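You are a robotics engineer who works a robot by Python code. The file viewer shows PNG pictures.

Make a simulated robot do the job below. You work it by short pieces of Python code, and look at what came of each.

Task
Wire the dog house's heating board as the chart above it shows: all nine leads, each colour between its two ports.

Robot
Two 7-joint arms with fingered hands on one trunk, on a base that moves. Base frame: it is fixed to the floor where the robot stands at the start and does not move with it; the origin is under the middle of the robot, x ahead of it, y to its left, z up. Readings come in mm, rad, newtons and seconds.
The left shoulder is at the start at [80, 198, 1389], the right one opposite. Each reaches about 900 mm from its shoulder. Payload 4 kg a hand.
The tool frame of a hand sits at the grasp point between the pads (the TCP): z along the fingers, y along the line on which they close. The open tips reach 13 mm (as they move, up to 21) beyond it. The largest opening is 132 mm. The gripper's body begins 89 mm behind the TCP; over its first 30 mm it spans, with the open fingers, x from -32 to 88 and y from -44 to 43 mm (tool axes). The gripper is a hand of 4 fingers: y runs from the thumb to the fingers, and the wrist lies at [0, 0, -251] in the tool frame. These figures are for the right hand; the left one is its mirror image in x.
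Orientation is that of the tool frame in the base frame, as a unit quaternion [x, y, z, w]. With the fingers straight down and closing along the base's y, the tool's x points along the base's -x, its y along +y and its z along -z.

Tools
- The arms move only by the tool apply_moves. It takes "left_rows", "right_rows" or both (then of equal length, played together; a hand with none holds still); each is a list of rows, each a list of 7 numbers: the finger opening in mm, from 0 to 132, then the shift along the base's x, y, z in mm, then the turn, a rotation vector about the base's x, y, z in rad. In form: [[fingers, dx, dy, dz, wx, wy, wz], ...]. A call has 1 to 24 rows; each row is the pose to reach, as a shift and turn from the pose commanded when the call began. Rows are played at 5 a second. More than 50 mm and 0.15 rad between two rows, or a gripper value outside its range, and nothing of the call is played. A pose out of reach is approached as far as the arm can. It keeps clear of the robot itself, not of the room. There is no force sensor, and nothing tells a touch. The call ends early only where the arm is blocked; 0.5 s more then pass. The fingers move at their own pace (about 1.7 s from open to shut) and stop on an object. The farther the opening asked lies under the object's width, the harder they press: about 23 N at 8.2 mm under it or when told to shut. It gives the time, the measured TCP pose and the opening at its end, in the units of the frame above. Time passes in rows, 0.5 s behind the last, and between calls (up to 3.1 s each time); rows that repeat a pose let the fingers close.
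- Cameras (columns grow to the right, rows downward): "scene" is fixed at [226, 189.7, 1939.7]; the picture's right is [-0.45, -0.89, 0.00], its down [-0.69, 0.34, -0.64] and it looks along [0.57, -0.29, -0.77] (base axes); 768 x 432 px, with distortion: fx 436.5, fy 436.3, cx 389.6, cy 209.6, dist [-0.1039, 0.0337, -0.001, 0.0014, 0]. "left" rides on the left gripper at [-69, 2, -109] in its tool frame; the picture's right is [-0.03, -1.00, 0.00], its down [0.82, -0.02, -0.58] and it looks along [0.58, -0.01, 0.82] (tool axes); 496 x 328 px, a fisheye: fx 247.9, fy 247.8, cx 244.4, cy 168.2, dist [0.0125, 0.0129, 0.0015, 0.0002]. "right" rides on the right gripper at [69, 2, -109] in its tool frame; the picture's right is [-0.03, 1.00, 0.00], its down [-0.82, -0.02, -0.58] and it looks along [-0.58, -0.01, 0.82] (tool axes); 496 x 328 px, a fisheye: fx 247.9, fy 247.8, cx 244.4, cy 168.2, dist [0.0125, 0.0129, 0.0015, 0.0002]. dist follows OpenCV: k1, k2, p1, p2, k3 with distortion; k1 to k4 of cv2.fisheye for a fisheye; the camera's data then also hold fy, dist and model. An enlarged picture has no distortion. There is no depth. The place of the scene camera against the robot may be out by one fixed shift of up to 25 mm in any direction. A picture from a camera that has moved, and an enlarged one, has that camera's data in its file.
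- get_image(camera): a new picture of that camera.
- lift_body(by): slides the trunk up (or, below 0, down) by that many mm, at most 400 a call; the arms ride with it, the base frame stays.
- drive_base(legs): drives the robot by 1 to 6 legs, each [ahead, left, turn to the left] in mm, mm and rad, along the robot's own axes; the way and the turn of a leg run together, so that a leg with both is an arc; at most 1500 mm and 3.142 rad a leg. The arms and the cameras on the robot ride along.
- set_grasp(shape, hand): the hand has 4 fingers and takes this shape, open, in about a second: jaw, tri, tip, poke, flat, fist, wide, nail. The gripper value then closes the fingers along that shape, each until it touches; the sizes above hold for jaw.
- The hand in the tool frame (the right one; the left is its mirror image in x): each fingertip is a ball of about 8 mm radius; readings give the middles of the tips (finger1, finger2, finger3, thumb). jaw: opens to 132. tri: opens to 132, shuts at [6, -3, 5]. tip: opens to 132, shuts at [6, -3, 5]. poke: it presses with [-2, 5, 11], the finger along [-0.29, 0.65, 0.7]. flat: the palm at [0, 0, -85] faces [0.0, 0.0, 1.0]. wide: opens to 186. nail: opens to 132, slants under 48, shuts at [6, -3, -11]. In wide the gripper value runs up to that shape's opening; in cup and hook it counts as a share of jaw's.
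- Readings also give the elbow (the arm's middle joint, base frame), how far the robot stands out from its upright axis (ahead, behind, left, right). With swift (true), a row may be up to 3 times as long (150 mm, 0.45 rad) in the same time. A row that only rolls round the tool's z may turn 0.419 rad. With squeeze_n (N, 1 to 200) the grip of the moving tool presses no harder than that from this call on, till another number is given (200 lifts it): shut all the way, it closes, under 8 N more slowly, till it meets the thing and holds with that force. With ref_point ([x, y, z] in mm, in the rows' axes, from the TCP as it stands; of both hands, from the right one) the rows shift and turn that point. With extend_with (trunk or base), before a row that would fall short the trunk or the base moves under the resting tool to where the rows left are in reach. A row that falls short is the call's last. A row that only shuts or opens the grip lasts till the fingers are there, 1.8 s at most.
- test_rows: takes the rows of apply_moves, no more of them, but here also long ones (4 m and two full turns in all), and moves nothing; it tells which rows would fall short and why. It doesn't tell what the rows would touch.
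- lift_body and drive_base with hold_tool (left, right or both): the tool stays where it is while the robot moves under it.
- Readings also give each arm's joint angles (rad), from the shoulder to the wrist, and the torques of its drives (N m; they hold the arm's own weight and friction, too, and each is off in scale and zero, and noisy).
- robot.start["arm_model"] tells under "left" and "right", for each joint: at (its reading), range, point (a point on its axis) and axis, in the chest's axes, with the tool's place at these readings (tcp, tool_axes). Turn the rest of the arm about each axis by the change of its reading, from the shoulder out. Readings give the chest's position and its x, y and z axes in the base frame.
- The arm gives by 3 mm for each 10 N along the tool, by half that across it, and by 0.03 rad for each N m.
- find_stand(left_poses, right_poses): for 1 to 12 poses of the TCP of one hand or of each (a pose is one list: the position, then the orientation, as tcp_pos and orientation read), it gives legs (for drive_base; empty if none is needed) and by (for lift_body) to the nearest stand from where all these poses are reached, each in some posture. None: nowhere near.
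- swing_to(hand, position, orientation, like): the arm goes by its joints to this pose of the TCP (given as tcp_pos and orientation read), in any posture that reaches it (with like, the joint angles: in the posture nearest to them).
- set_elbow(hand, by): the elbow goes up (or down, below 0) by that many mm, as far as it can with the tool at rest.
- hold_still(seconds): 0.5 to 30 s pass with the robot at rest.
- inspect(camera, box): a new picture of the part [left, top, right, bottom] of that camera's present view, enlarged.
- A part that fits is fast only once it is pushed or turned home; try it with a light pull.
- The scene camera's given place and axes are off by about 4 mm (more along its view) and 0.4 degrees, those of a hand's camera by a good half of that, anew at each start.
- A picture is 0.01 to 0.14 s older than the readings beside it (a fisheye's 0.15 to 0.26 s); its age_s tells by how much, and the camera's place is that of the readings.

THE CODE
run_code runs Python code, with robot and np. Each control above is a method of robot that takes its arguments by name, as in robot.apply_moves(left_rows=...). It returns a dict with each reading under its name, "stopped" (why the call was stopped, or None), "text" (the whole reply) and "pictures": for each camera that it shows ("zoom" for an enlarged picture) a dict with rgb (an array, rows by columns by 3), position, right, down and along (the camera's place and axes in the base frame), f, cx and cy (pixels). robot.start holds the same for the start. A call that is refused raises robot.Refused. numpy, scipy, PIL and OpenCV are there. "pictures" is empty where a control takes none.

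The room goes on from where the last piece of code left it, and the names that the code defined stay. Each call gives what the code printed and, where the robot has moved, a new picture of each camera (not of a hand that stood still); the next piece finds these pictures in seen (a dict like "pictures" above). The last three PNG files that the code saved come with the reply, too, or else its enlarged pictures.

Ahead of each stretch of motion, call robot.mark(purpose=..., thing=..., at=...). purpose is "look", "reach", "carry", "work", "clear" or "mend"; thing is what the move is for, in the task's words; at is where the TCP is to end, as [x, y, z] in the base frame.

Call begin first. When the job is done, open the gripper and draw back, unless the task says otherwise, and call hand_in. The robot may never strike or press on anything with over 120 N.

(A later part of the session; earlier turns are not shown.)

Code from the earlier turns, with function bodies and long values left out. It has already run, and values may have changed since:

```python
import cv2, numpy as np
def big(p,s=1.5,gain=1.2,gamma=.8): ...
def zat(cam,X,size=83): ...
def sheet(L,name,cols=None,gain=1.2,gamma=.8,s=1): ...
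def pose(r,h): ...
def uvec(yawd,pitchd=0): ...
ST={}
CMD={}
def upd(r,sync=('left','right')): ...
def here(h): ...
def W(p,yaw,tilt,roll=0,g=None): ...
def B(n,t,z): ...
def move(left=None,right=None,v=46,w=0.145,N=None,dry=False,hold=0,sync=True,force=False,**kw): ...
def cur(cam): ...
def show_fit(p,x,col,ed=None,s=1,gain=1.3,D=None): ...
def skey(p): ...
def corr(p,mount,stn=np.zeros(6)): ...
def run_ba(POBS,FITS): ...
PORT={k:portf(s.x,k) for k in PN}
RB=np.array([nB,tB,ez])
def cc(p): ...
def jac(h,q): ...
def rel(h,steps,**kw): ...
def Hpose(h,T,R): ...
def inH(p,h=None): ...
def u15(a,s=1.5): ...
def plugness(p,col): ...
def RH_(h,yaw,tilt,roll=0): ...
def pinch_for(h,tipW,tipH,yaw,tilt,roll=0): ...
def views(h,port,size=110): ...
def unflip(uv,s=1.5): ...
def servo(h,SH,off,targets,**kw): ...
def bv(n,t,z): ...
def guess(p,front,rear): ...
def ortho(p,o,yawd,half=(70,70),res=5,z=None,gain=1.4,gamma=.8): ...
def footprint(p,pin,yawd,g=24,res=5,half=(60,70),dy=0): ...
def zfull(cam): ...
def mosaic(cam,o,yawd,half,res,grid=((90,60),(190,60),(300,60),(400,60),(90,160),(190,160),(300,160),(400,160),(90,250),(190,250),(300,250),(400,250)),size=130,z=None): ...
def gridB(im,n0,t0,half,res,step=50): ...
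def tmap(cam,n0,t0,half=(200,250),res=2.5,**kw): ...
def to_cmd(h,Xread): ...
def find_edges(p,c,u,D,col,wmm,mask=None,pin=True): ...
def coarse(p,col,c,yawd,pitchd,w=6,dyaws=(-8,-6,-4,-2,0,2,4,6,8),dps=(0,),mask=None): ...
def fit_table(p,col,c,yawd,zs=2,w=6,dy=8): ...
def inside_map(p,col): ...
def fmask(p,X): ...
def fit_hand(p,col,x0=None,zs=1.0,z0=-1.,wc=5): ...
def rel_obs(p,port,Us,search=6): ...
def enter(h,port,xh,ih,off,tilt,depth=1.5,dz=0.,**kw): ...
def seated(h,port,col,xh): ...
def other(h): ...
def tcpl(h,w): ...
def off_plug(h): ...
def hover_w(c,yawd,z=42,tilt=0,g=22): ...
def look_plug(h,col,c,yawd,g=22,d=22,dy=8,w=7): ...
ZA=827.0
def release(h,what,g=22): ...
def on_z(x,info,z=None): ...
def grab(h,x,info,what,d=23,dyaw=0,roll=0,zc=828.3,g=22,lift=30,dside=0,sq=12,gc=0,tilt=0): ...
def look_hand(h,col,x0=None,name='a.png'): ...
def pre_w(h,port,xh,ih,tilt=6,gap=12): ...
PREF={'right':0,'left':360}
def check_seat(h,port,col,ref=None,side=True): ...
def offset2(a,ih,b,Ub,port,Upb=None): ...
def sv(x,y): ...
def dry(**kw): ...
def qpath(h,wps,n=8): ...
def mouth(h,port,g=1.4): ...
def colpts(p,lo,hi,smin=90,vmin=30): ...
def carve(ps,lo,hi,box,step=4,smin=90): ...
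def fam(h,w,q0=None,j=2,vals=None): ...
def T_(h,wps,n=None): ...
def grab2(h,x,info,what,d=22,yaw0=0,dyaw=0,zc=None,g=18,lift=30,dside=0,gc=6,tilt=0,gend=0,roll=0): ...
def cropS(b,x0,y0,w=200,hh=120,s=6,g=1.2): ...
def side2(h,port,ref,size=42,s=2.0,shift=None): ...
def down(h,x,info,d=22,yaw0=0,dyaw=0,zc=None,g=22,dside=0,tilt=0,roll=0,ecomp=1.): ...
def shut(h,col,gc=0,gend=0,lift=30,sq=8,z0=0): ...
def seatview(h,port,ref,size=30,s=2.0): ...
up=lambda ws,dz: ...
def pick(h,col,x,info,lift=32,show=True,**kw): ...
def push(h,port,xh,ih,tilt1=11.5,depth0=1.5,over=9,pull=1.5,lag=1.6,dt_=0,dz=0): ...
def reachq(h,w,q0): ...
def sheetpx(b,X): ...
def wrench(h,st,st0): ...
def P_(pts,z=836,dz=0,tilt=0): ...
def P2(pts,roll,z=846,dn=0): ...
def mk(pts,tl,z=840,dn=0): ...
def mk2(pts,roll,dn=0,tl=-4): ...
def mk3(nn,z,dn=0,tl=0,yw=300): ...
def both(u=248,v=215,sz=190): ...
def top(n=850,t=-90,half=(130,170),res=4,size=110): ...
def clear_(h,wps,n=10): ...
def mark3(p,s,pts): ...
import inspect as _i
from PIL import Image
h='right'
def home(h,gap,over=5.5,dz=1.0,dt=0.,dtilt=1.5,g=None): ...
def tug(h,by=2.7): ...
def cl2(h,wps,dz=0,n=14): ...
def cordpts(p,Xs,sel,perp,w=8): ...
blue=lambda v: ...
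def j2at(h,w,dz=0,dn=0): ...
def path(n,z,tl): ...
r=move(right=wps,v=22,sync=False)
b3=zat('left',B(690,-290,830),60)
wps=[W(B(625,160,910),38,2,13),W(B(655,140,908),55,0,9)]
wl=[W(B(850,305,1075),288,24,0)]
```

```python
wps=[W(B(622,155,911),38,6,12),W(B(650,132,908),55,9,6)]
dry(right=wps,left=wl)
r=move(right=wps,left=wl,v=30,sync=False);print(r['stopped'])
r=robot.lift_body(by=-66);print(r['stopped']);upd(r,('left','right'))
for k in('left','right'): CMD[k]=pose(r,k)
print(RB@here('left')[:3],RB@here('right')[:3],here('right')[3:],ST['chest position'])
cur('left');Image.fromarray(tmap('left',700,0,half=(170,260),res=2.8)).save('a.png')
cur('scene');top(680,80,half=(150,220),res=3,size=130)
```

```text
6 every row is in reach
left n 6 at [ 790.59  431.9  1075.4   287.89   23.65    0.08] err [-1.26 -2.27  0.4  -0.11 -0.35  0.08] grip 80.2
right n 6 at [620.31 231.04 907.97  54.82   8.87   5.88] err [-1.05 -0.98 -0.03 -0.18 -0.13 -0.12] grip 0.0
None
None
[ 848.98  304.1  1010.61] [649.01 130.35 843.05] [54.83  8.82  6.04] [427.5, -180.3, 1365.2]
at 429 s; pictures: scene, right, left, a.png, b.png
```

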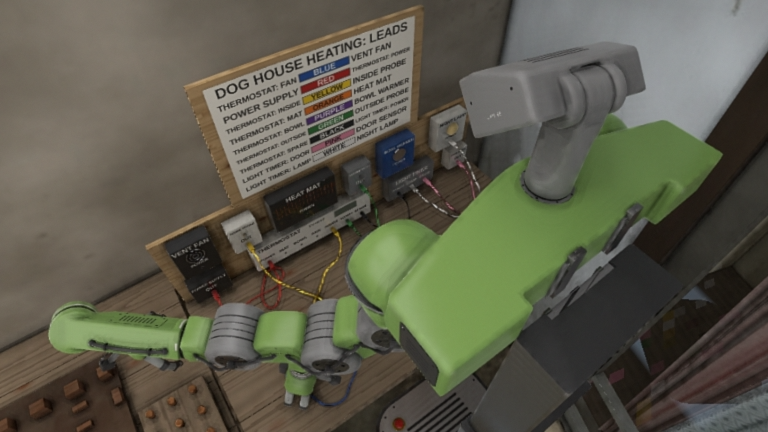

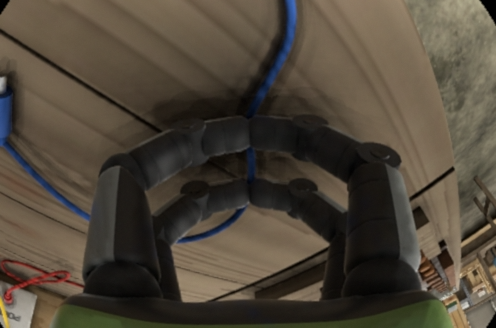

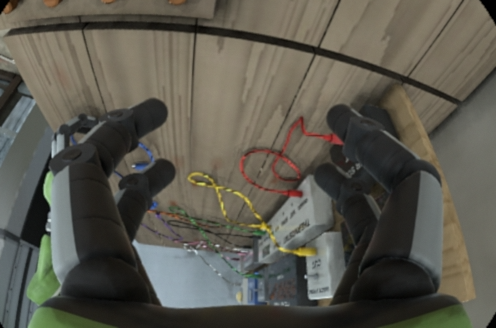

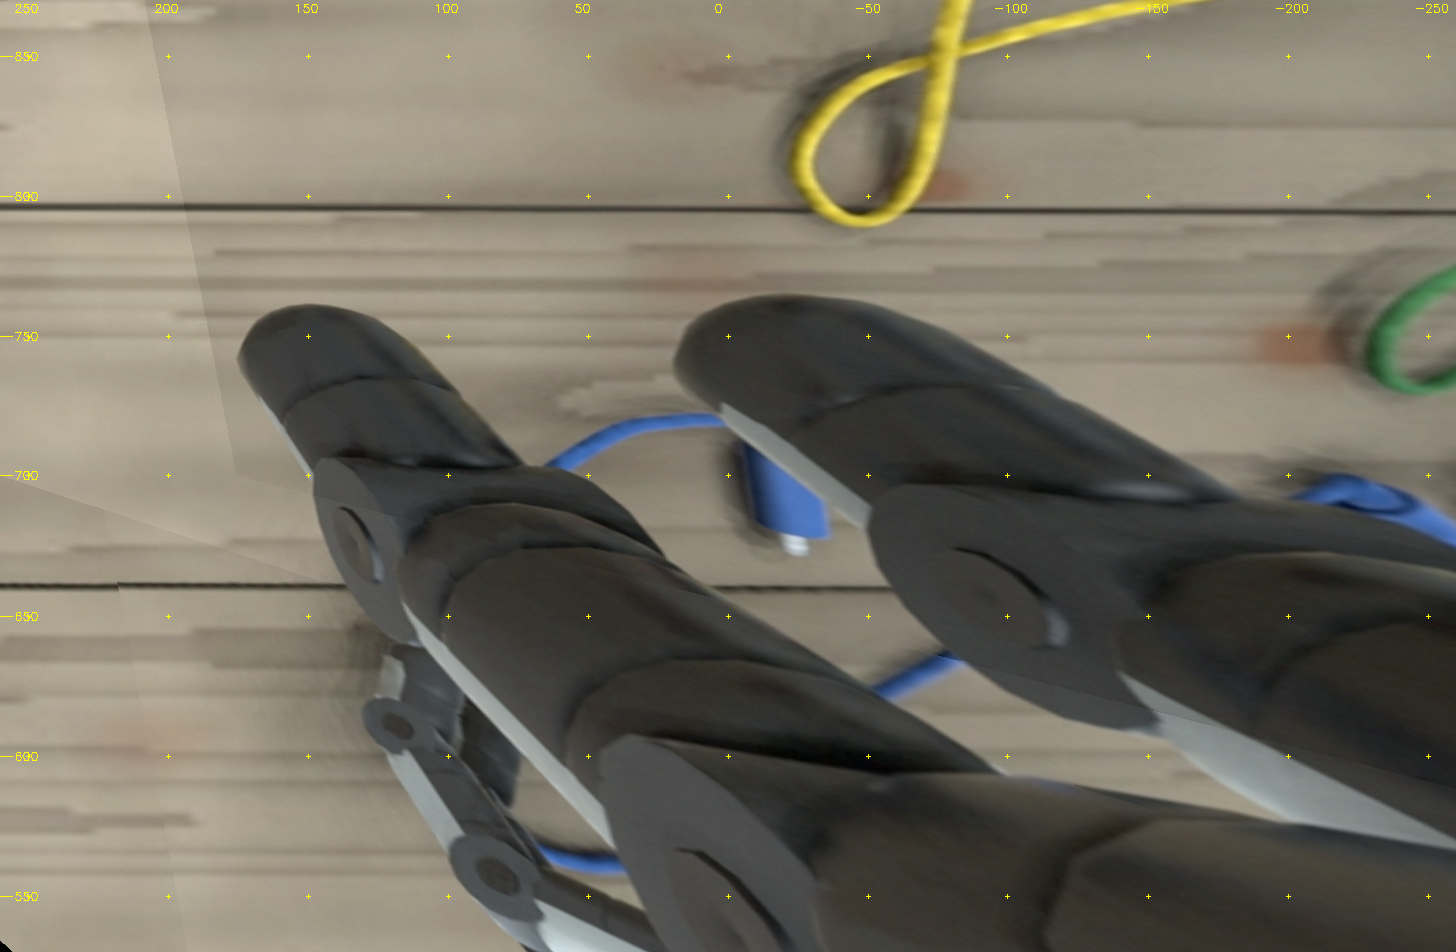

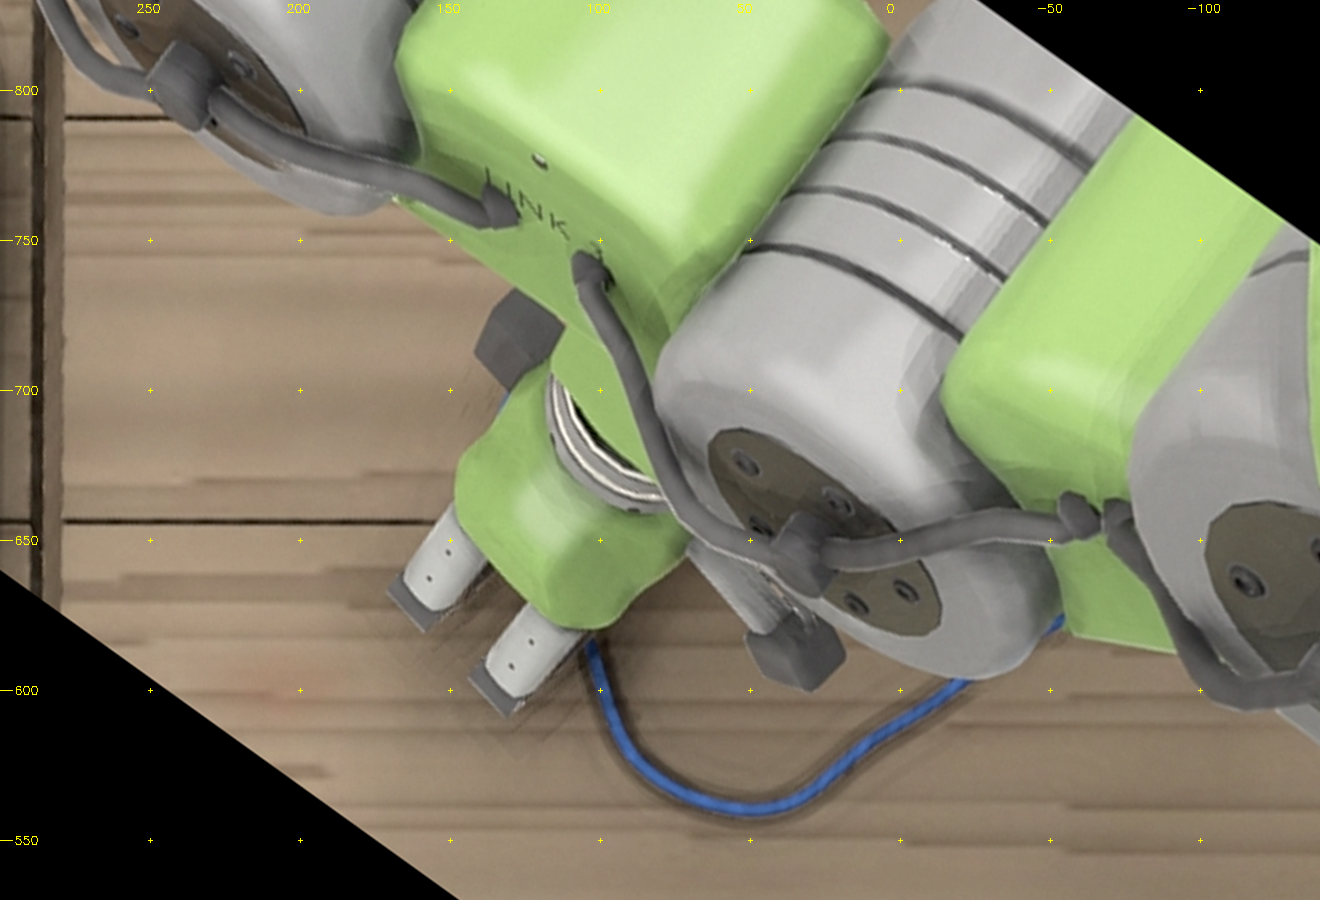

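```python
robot.mark(purpose='clear',thing='blue cord',at=tcpl(h,W(B(655,110,880),60,4)[0]))
r=rel(h,[(0,bv(0,0,-6),[0,-2,-2]),(50,bv(0,0,-6),[0,-2,-2]),(50,bv(0,-2,10),[0,-2,-2]),(50,bv(2,-12,32),[5,-3,-3])],squeeze_n=12)
cur('left');cur('right');Image.fromarray(tmap('left',700,-80,half=(130,260),res=2.8)).save('a.png')
Image.fromarray(tmap('right',680,30,half=(130,200),res=3)).save('b.png')
```

```text
right at [624.99 219.6  873.56  60.13   5.85   3.24] err [ 0.49  0.9  -1.5   0.29  0.03  0.2 ] grip 50.6 tq [0.08, 20.7, 14.55, 7.51, -0.05, -0.06, 0.05]
at 431 s; pictures: scene, right, a.png, b.png
```

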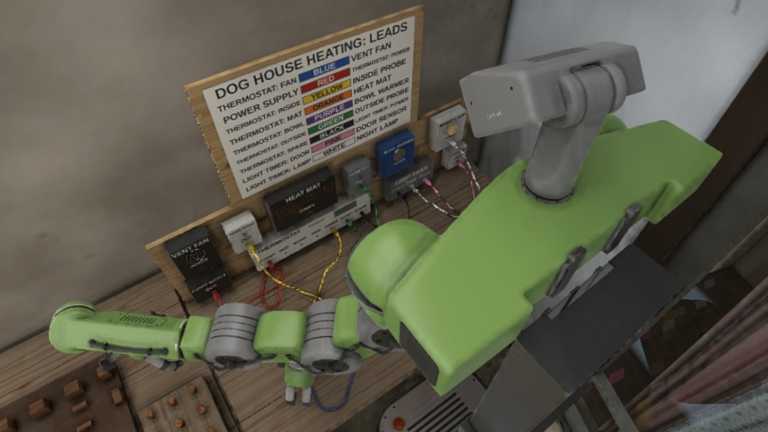

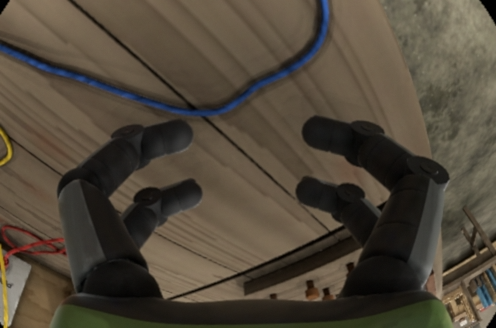

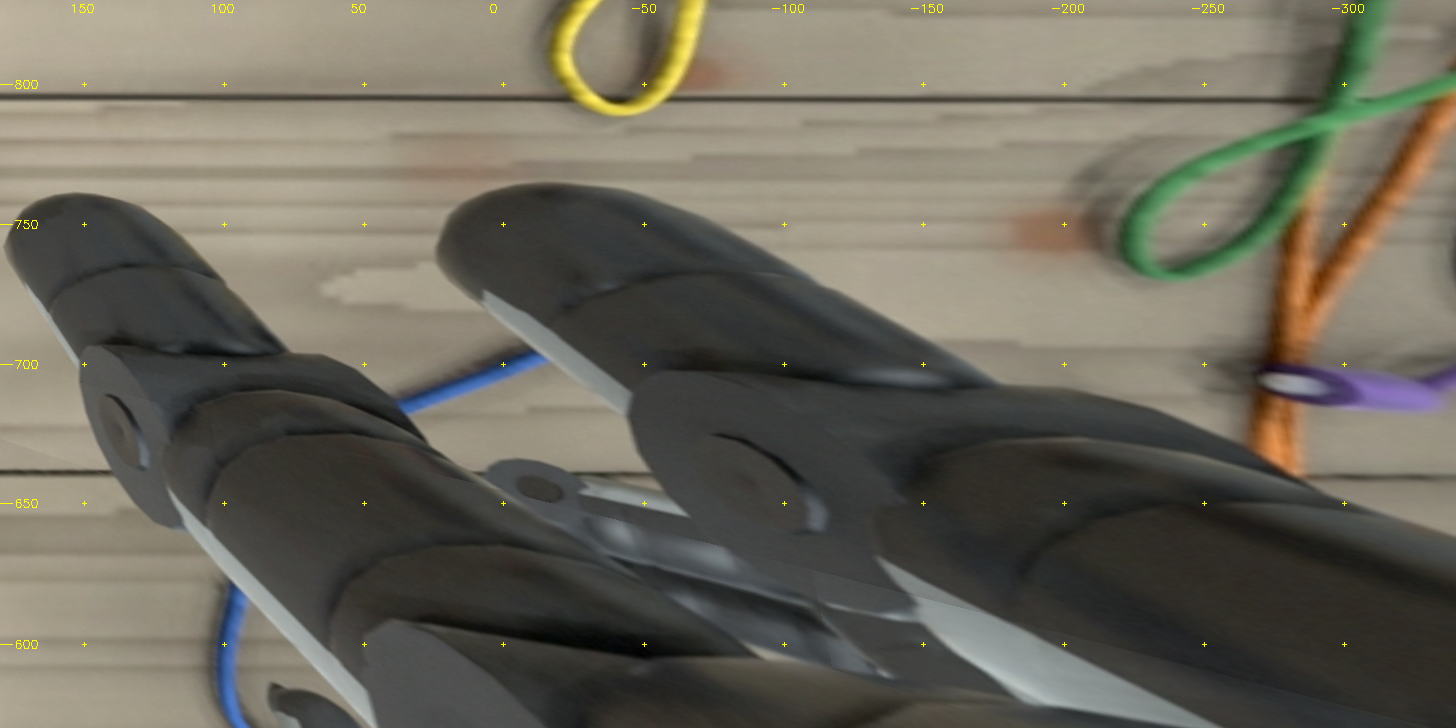

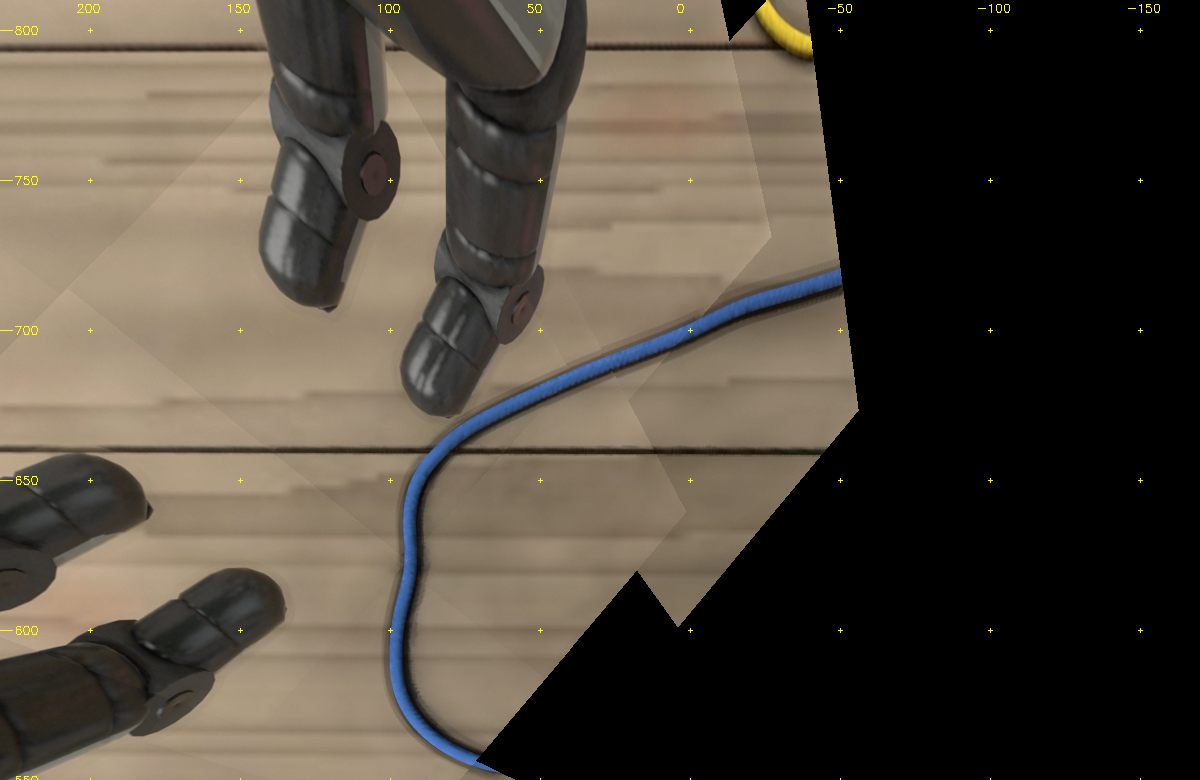

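```python
wps=[W(B(690,20,876),120,2,0,g=40),W(B(735,-72,880),196,0,0,g=22)]
print(T_(h,wps),'|',T_(h,up(wps,15)))
robot.mark(purpose='reach',thing='first blue plug',at=tcpl(h,W(B(710,-80,828),196,0)[0]))
r=move(right=wps,v=46,sync=False);print(r['stopped'])
Image.fromarray(tmap('right',690,-130,half=(140,220),res=3.4)).save('b.png')
```

```text
every row is in reach | every row is in reach
right n 18 at [737.26  44.6  878.72 195.99   0.37   0.18] err [ 0.04  0.77 -1.28 -0.01  0.37  0.18] grip 21.8
None
at 435 s; pictures: scene, right, b.png
```

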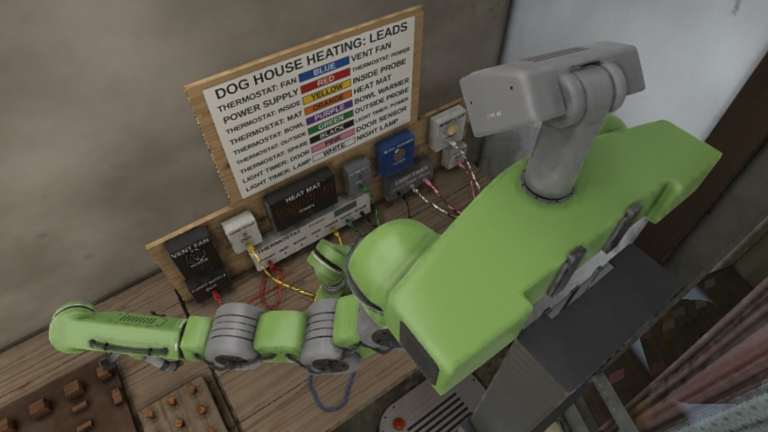

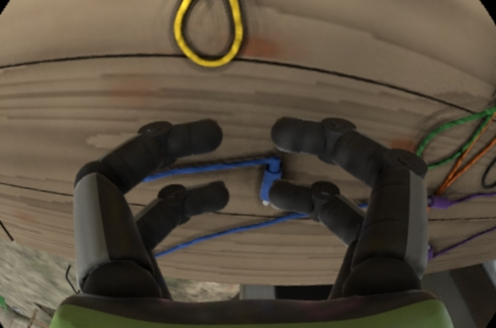

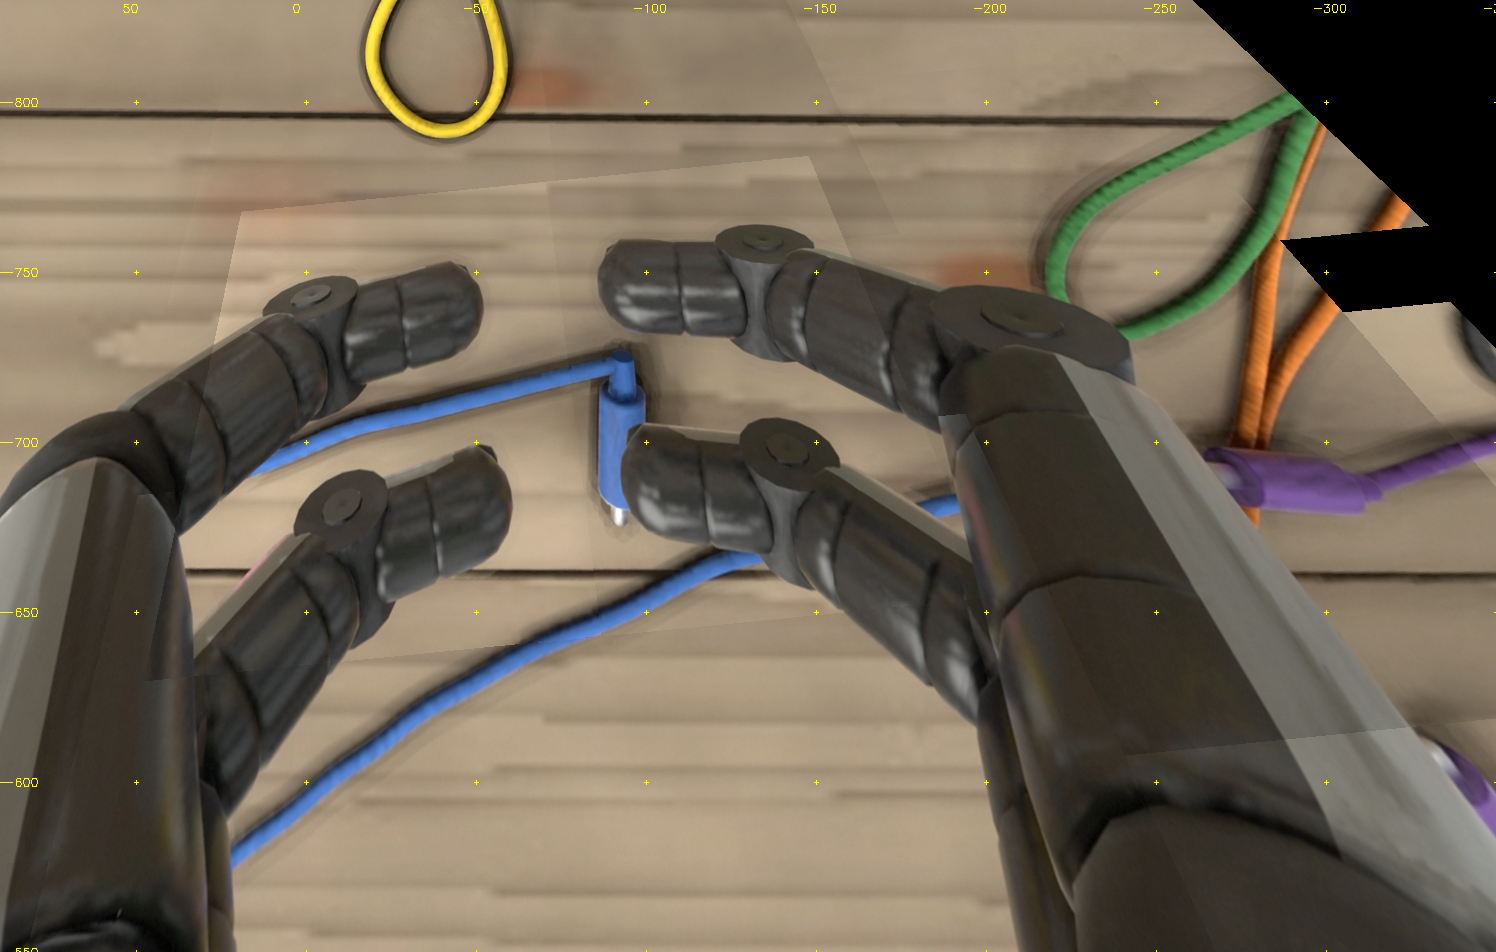

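```python
c=B(690,-92,ZA);r=move(right=[W(B(720,-91,862),202,-1,0,g=22)],v=30,sync=False)
x,info=look_plug(h,'blue',c,189,w=8,dy=12);print(RB@x[:3])
```

```text
right n 3 at [725.25  23.68 861.55 202.15  -0.47  -0.02] err [-0.13  0.97 -0.45  0.15  0.53 -0.02] grip 21.8
blue fit [698.14  17.06 827.99 188.4   -0.35] rms 0.33 n 57 score 0.46 sd [0.34 0.12 0.37]
[692.22 -92.32 827.99]
at 436 s; pictures: scene, right, a.png
```

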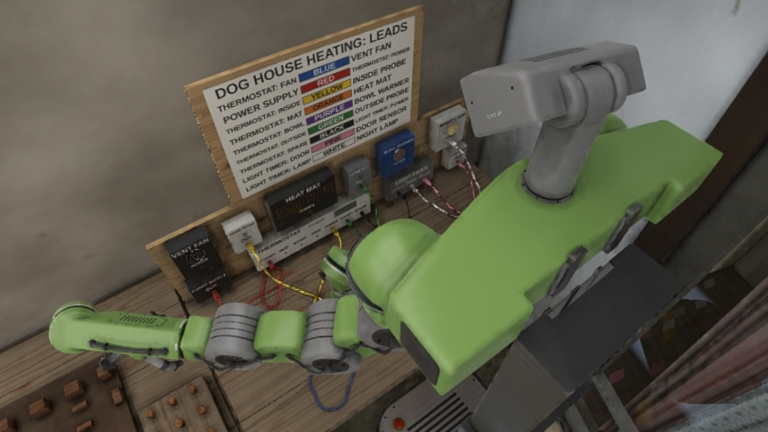

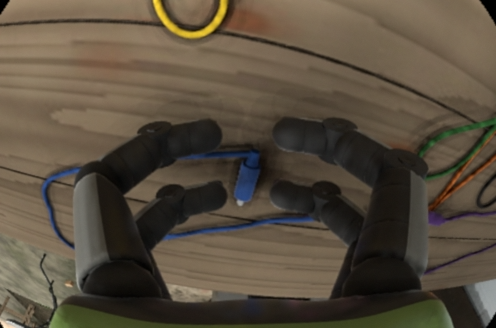

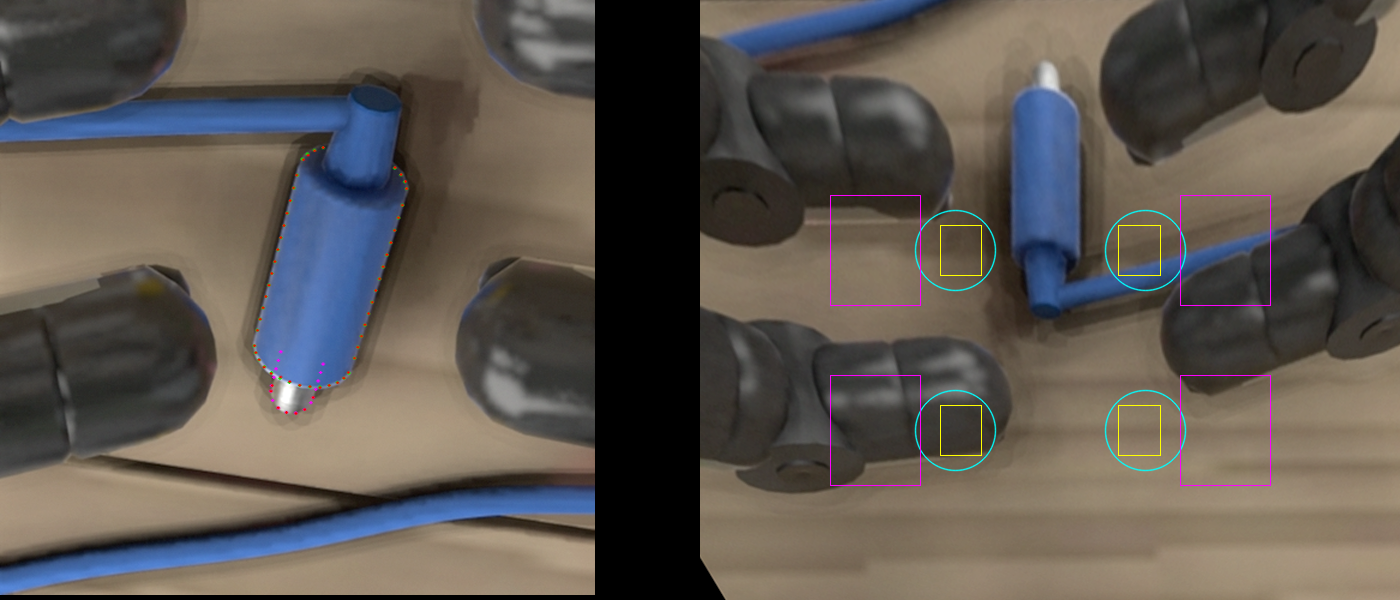

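```python
src=_i.getsource(pick).replace("squeeze_n=12","squeeze_n=kw.get('sq',12)");exec(src);PICKSRC=src
xh,ih=pick('right','blue',x,info,d=22,g=22,yaw0=15,dyaw=6,fw=3,tilt=-1,gc=2,sq=18,lift=18)
```

```text
right at [718.44  18.68 842.74 194.59  -0.84  -0.24] err [-0.74 -0.72 -0.66  0.28  0.16 -0.24] grip 2.6 tq [0.62, 13.8, 13.81, 7.67, 0.06, -0.12, 0.0]
tips [[17.6, 5.5, -9.3], [-18.1, 13.5, -11.1], [-17.9, -14.2, -11.2], [18.2, -7.9, -9.3]]
blue in hand [14.57  2.33  3.47 -0.75 16.83] sd [0.7  0.59 0.66 1.6  1.71] rms 0.20 n 7 b [ 0.    2.52 -0.94] S [21.08  2.25  5.44]
at 438 s; pictures: scene, right, a.png
```

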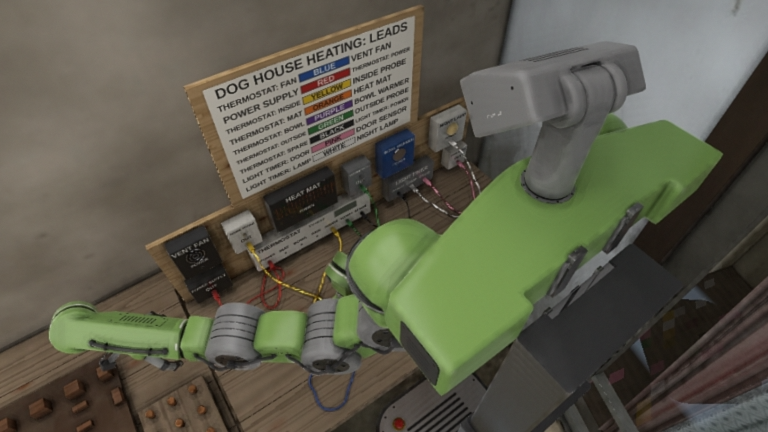

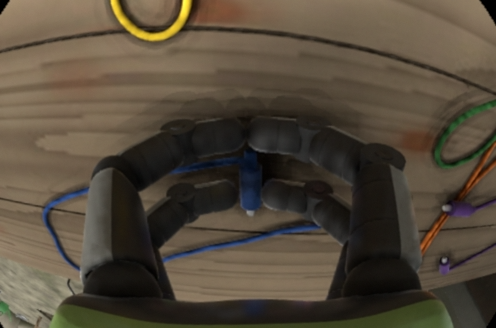

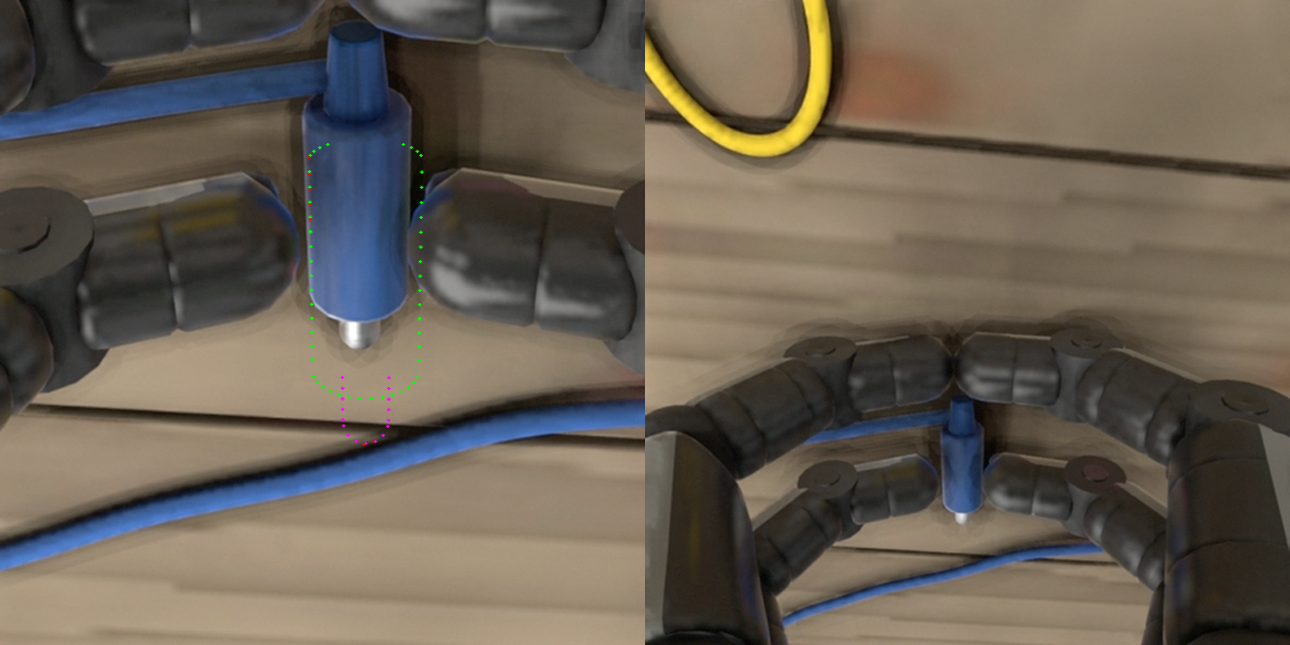

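```python
c=on_z(x,info);x,info=look_plug(h,'blue',c,194,w=6,dy=8);print(RB@x[:3])
robot.mark(purpose='mend',thing='first blue plug',at=tcpl(h,np.r_[on_z(x,info)-22*uvec(x[3]),x[3],0,0]))
r=rel(h,[(22,[0,0,0])])
xh,ih=pick('right','blue',x,info,d=22,g=22,yaw0=12,dyaw=3,fw=3,tilt=-1,gc=6,sq=12,lift=18)
```

```text
blue fit [699.89  12.08 826.79 194.38   3.67] rms 0.96 n 55 score 0.38 sd [0.45 0.13 0.46]
[693.17 -97.52 826.79]
right at [720.17  20.67 843.28 194.71  -0.71  -0.14] err [ 0.99  1.27 -0.12  0.4   0.29 -0.14] grip 20.7 tq [0.62, 13.69, 14.1, 7.81, 0.03, -0.08, 0.04]
right at [720.93  17.83 842.51 197.49  -0.6   -0.14] err [ 0.13  1.   -0.89  0.35  0.4  -0.14] grip 8.4 tq [0.86, 14.14, 13.92, 7.7, 0.06, -0.11, 0.02]
tips [[17.9, 3.7, -16.9], [-18.4, 12.4, -11.9], [-17.8, -11.1, -11.6], [17.3, -9.4, -14.1]]
blue in hand [25.25  0.73 -1.62 -0.71 -1.2 ] sd [0.59 0.06 0.47 0.51 0.78] rms 0.37 n 36 b [ 0.    1.04 -1.1 ] S [32.05  0.65 -1.77]
at 442 s; pictures: scene, right, a.png
```

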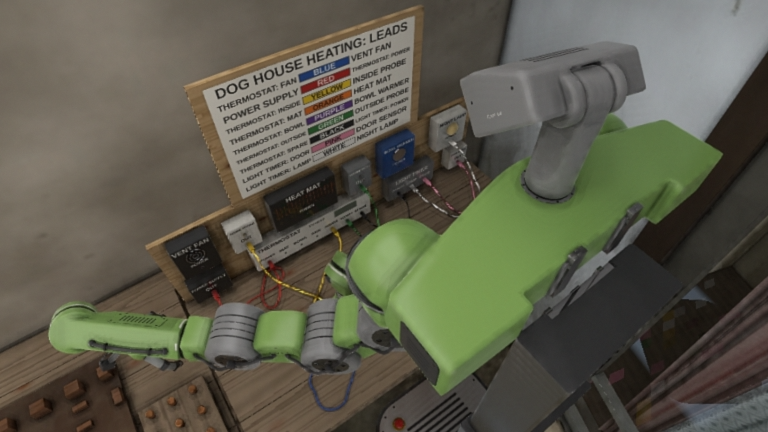

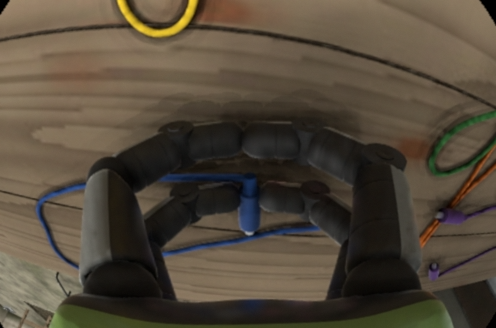

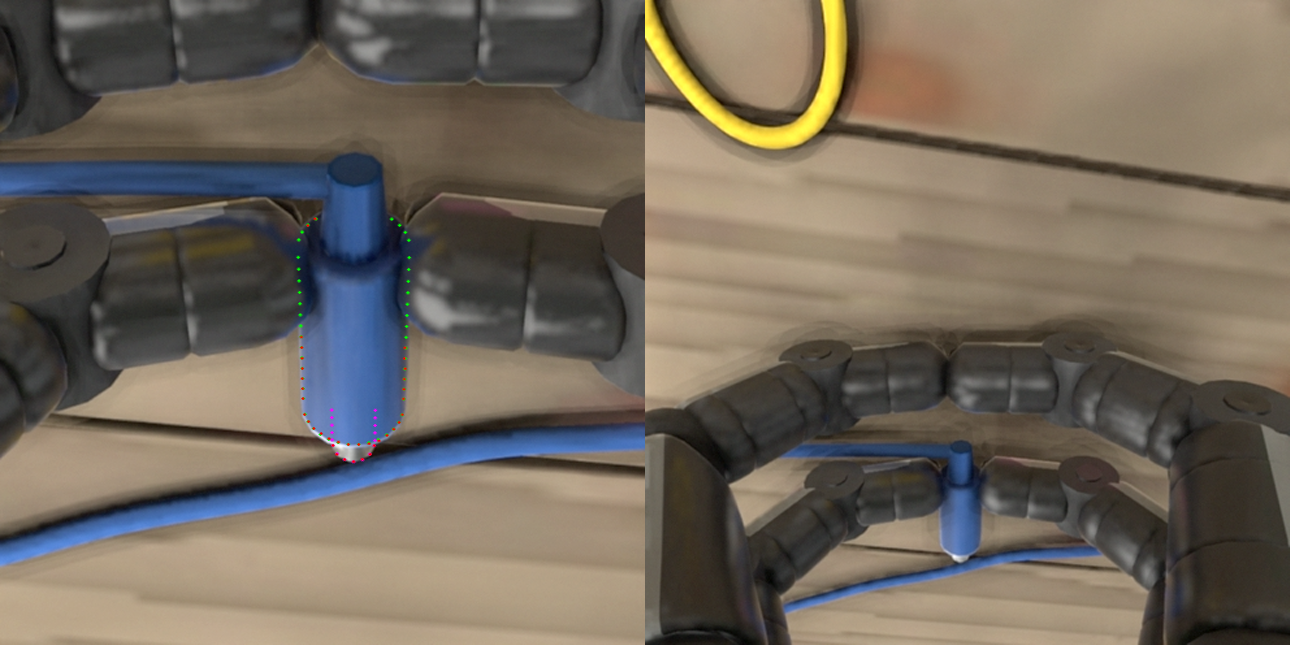

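```python
port='T_fan';pw=pre_w(h,port,xh,ih,tilt=6);print(RB@pw[:3],pw[3:],PREF)
robot.mark(purpose='carry',thing='blue plug to THERMOSTAT: FAN',at=tcpl(h,pw))
wps=[W(B(722,-100,880),175,0,0),W(B(790,-135,905),80,0,0)]
print(T_(h,wps),'|',T_(h,up(wps,15)))
r=move(right=wps,v=40,sync=False);print(r['stopped'],r['right_fingertips'])
xh,ih,im=look_hand(h,'blue',xh);cur('left');b3=zat('left',here(h)[:3],45);sheet([im,np.ascontiguousarray(big(b3,1.5,1.2)[::-1,::-1])],'a.png')
```

```text
[ 965.95 -147.89  864.27] [9.7 6.  0. ] {'right': 0, 'left': 360}
every row is in reach | every row is in reach
right n 16 at [801.19  -8.61 903.5   80.51   0.31   0.19] err [-0.2   1.19 -1.5   0.51  0.31  0.19] grip 5.7
None [[18.4, 11.9, -11.3], [-18.2, 12.1, -10.0], [-17.9, -11.8, -9.8], [18.3, -10.6, -9.7]]
blue in hand [23.56 -1.98 -3.15 -0.78 -4.14] sd [0.6  0.07 0.5  0.67 0.96] rms 0.30 n 29 b [ 0.   -1.66 -1.45] S [30.34 -2.07 -3.64]
at 447 s; pictures: scene, right, a.png
```

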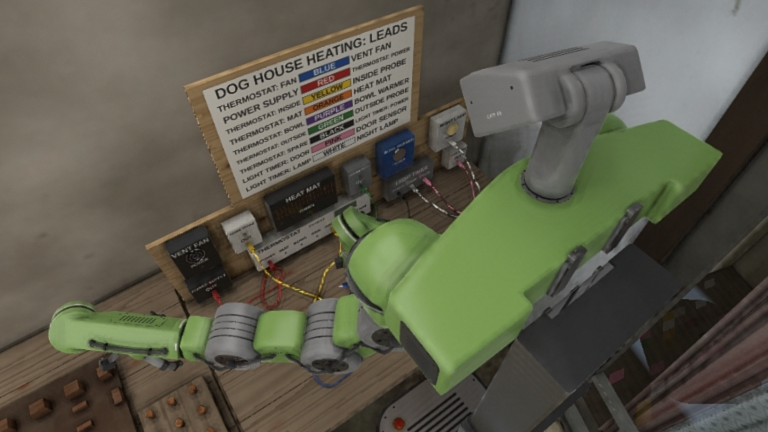

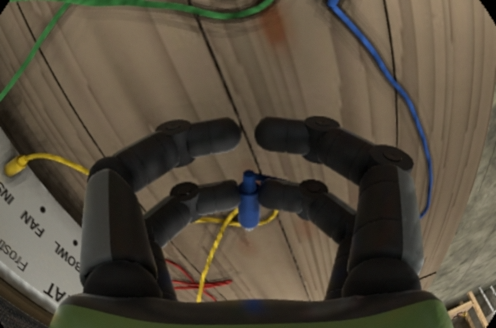

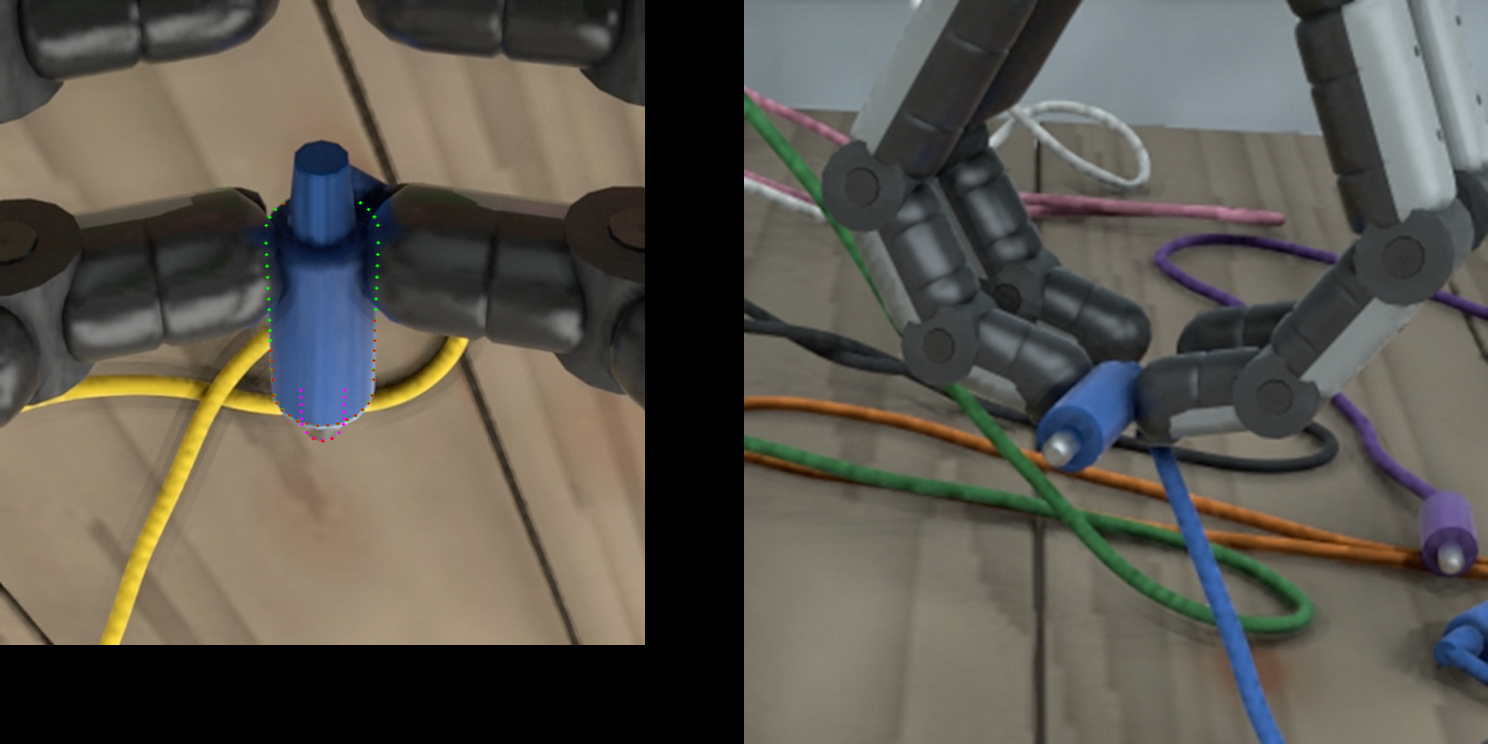

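```python
pw=pre_w(h,port,xh,ih,tilt=7,gap=13)
wps=[W(B(870,-150,905),38,3,0),W(B(935,-148,888),14,6,0),(pw,None)]
print(T_(h,wps),'|',T_(h,up(wps,15)));cl2(h,wps,0,3)
r=move(right=wps,v=36,sync=False,hold=1);print(r['stopped'])
a,b=views(h,port);xh,ih=fit_hand(a,'blue',xh)
sheet([show_fit(ih['q'],xh,'blue',ih['eds'][0],1.5,1.4),big(b,1.5,1.2)[::-1,::-1]],'a.png')
Sw=Hpose(h,*pose(ST,h));Sw=Sw[0]+Sw[1]@ih['S'];print(sheetpx(b,Sw),sheetpx(b,PORT[port]))
Image.fromarray(cropS(b,1040,320,260,120,6)).save('b.png')
```

```text
every row is in reach | every row is in reach
[ 832. -144.  905.] d496 j2 0.10 j3 0.53 j4 1.27 j5 2.25 j6 2.38 j7 0.55 e0 el[ 584. -353. 1083.]
[ 885. -151.  904.] d523 j2 0.24 j3 0.41 j4 1.21 j5 2.32 j6 2.25 j7 1.00 e0 el[ 610. -343. 1090.]
[ 966. -145.  866.] d598 j2 0.58 j3 0.15 j4 0.89 j5 2.50 j6 1.83 j7 1.57 e0 el[ 664. -316. 1123.]
right n 11 at [975.66   8.6  863.32  10.24   7.04   0.18] err [-1.56  0.88 -2.46  0.46  0.04  0.18] grip 5.7
None
blue in hand [29.25 -0.81 -4.72 -1.98 -3.84] sd [0.78 0.06 0.67 0.51 1.02] rms 0.71 n 34 b [ 0.    0.2  -2.75] S [36.03 -1.04 -5.17]
[1109.01  397.13] [1073.94  382.71]
at 450 s; pictures: scene, right, a.png, b.png
```

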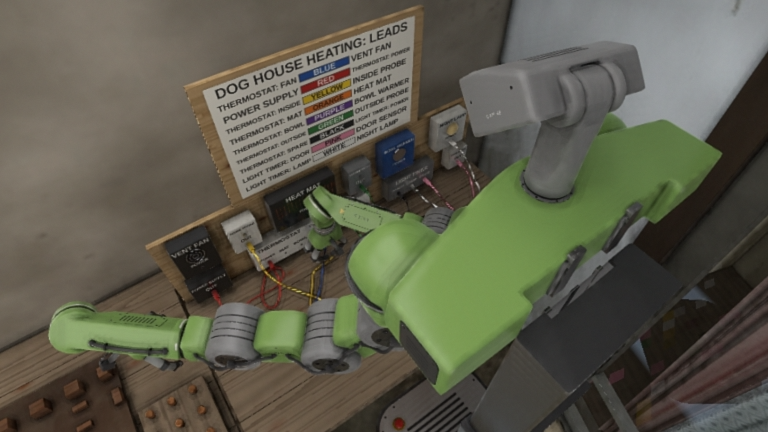

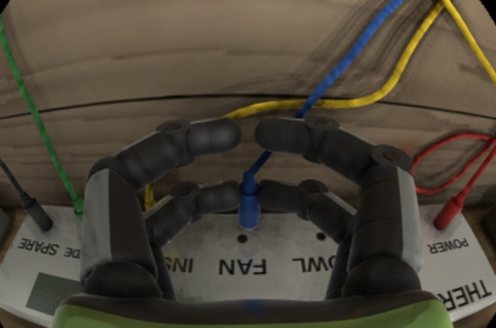

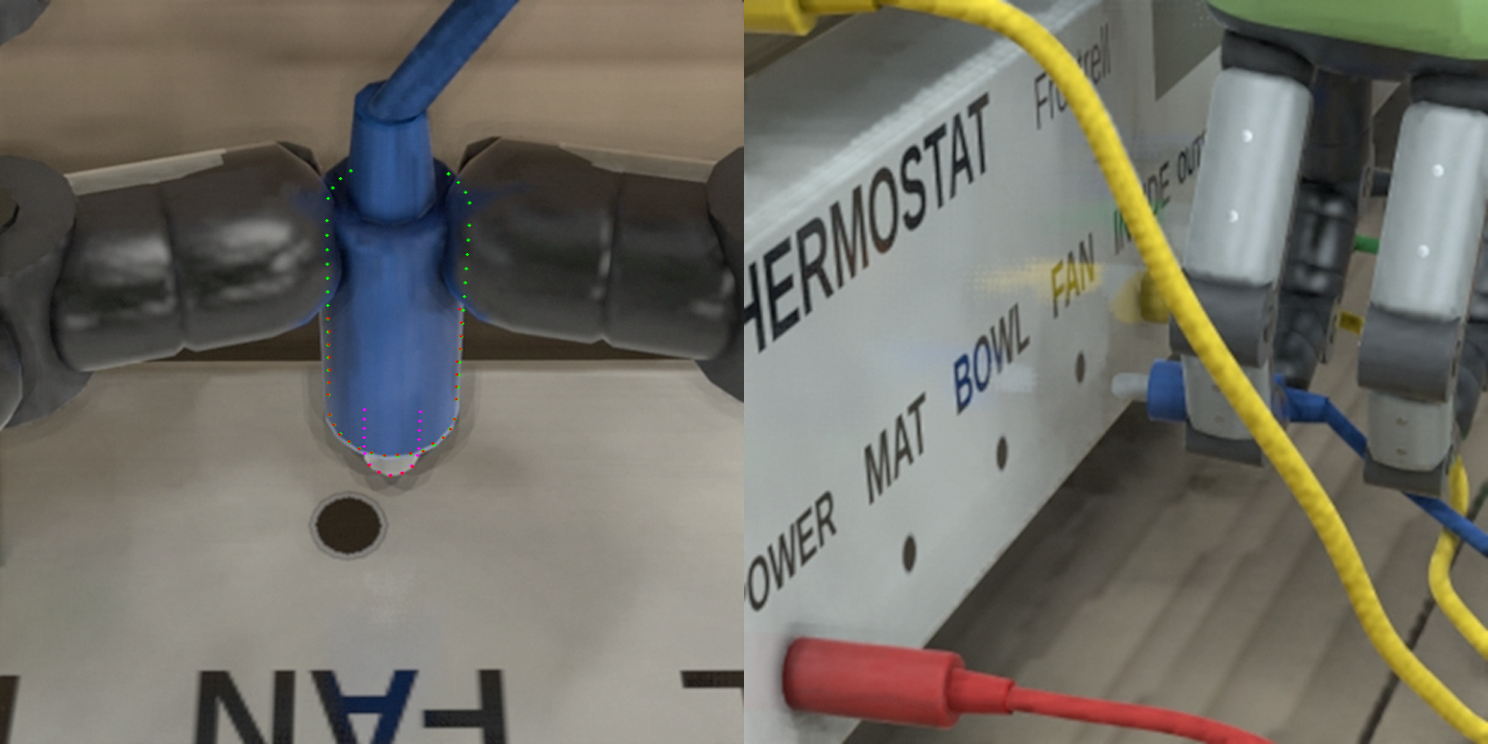

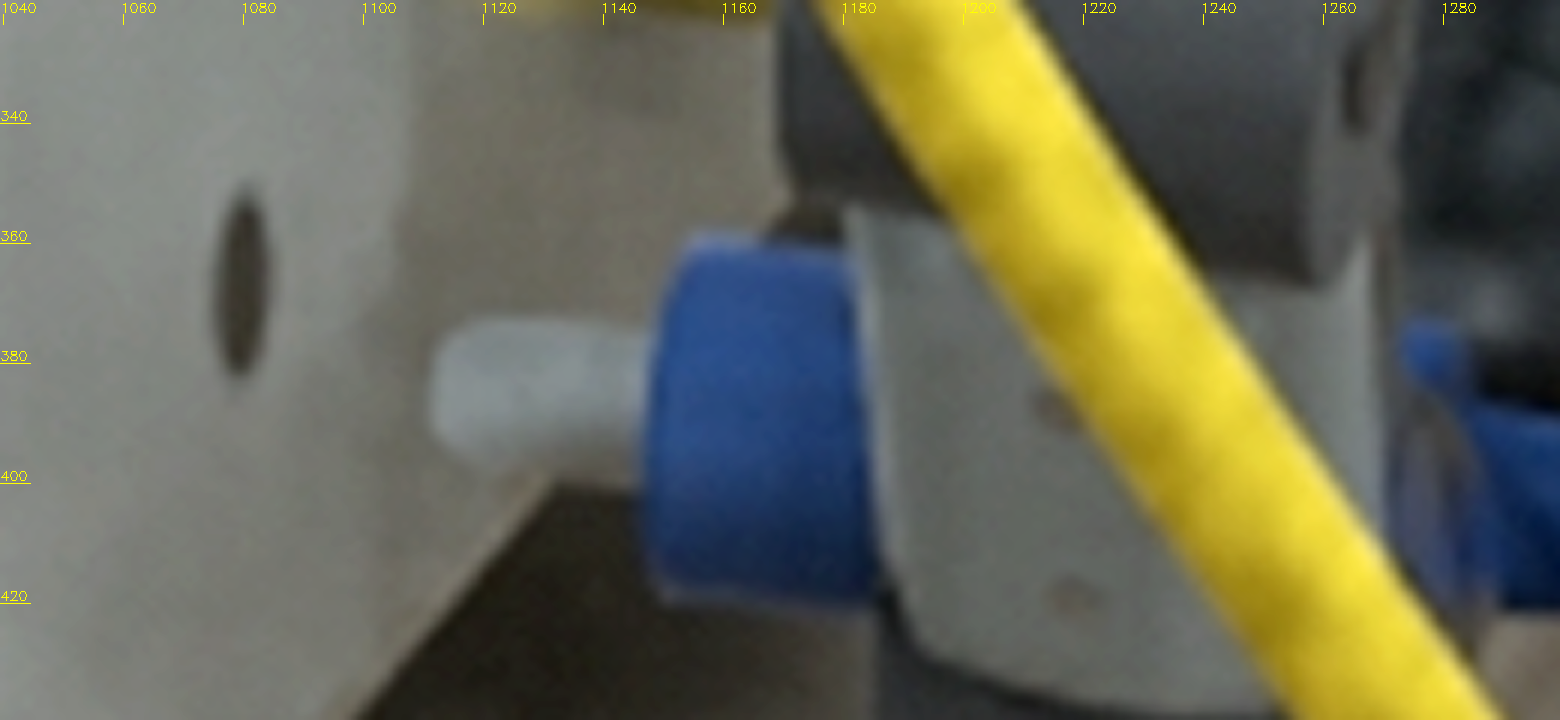

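```python
off=offset2(a,ih,b,sv(1123.7,385),port,sv(1079.7,367))
ih['S']=np.array([33.,-1,-5.5]);xh[4]=-6.;xh[3]=-1.5
r=enter(h,port,xh,ih,off,7.5,depth=2.5,dz=0.4)
a,b=mouth(h,port);Image.fromarray(cropS(b,1040,310,260,120,6)).save('b.png');print(r['right_fingertips'],RB@here(h)[:3])
```

```text
own port r 3.26 e 0.016 cam shift [-0.8   1.87 -1.36] mono [-9.39  4.39 -3.12]
side port r 3.20 e 0.217 cam shift [ 1.05  1.42 -3.1 ] two views [-11.15   4.37  -1.8 ] [0.1, 0.1]
right at [990.04   5.83 866.31  10.8    7.35  -0.23] err [-1.4   0.72 -1.38  0.3  -0.15 -0.23] grip 5.9 tq [3.03, 22.72, 16.11, 8.9, -0.54, -1.01, 0.03]
[[18.4, 11.9, -11.3], [-18.0, 11.2, -10.9], [-18.7, -12.2, -10.9], [18.3, -10.6, -9.7]] [ 978.78 -149.06  866.31]
at 451 s; pictures: scene, right, a.png, b.png
```

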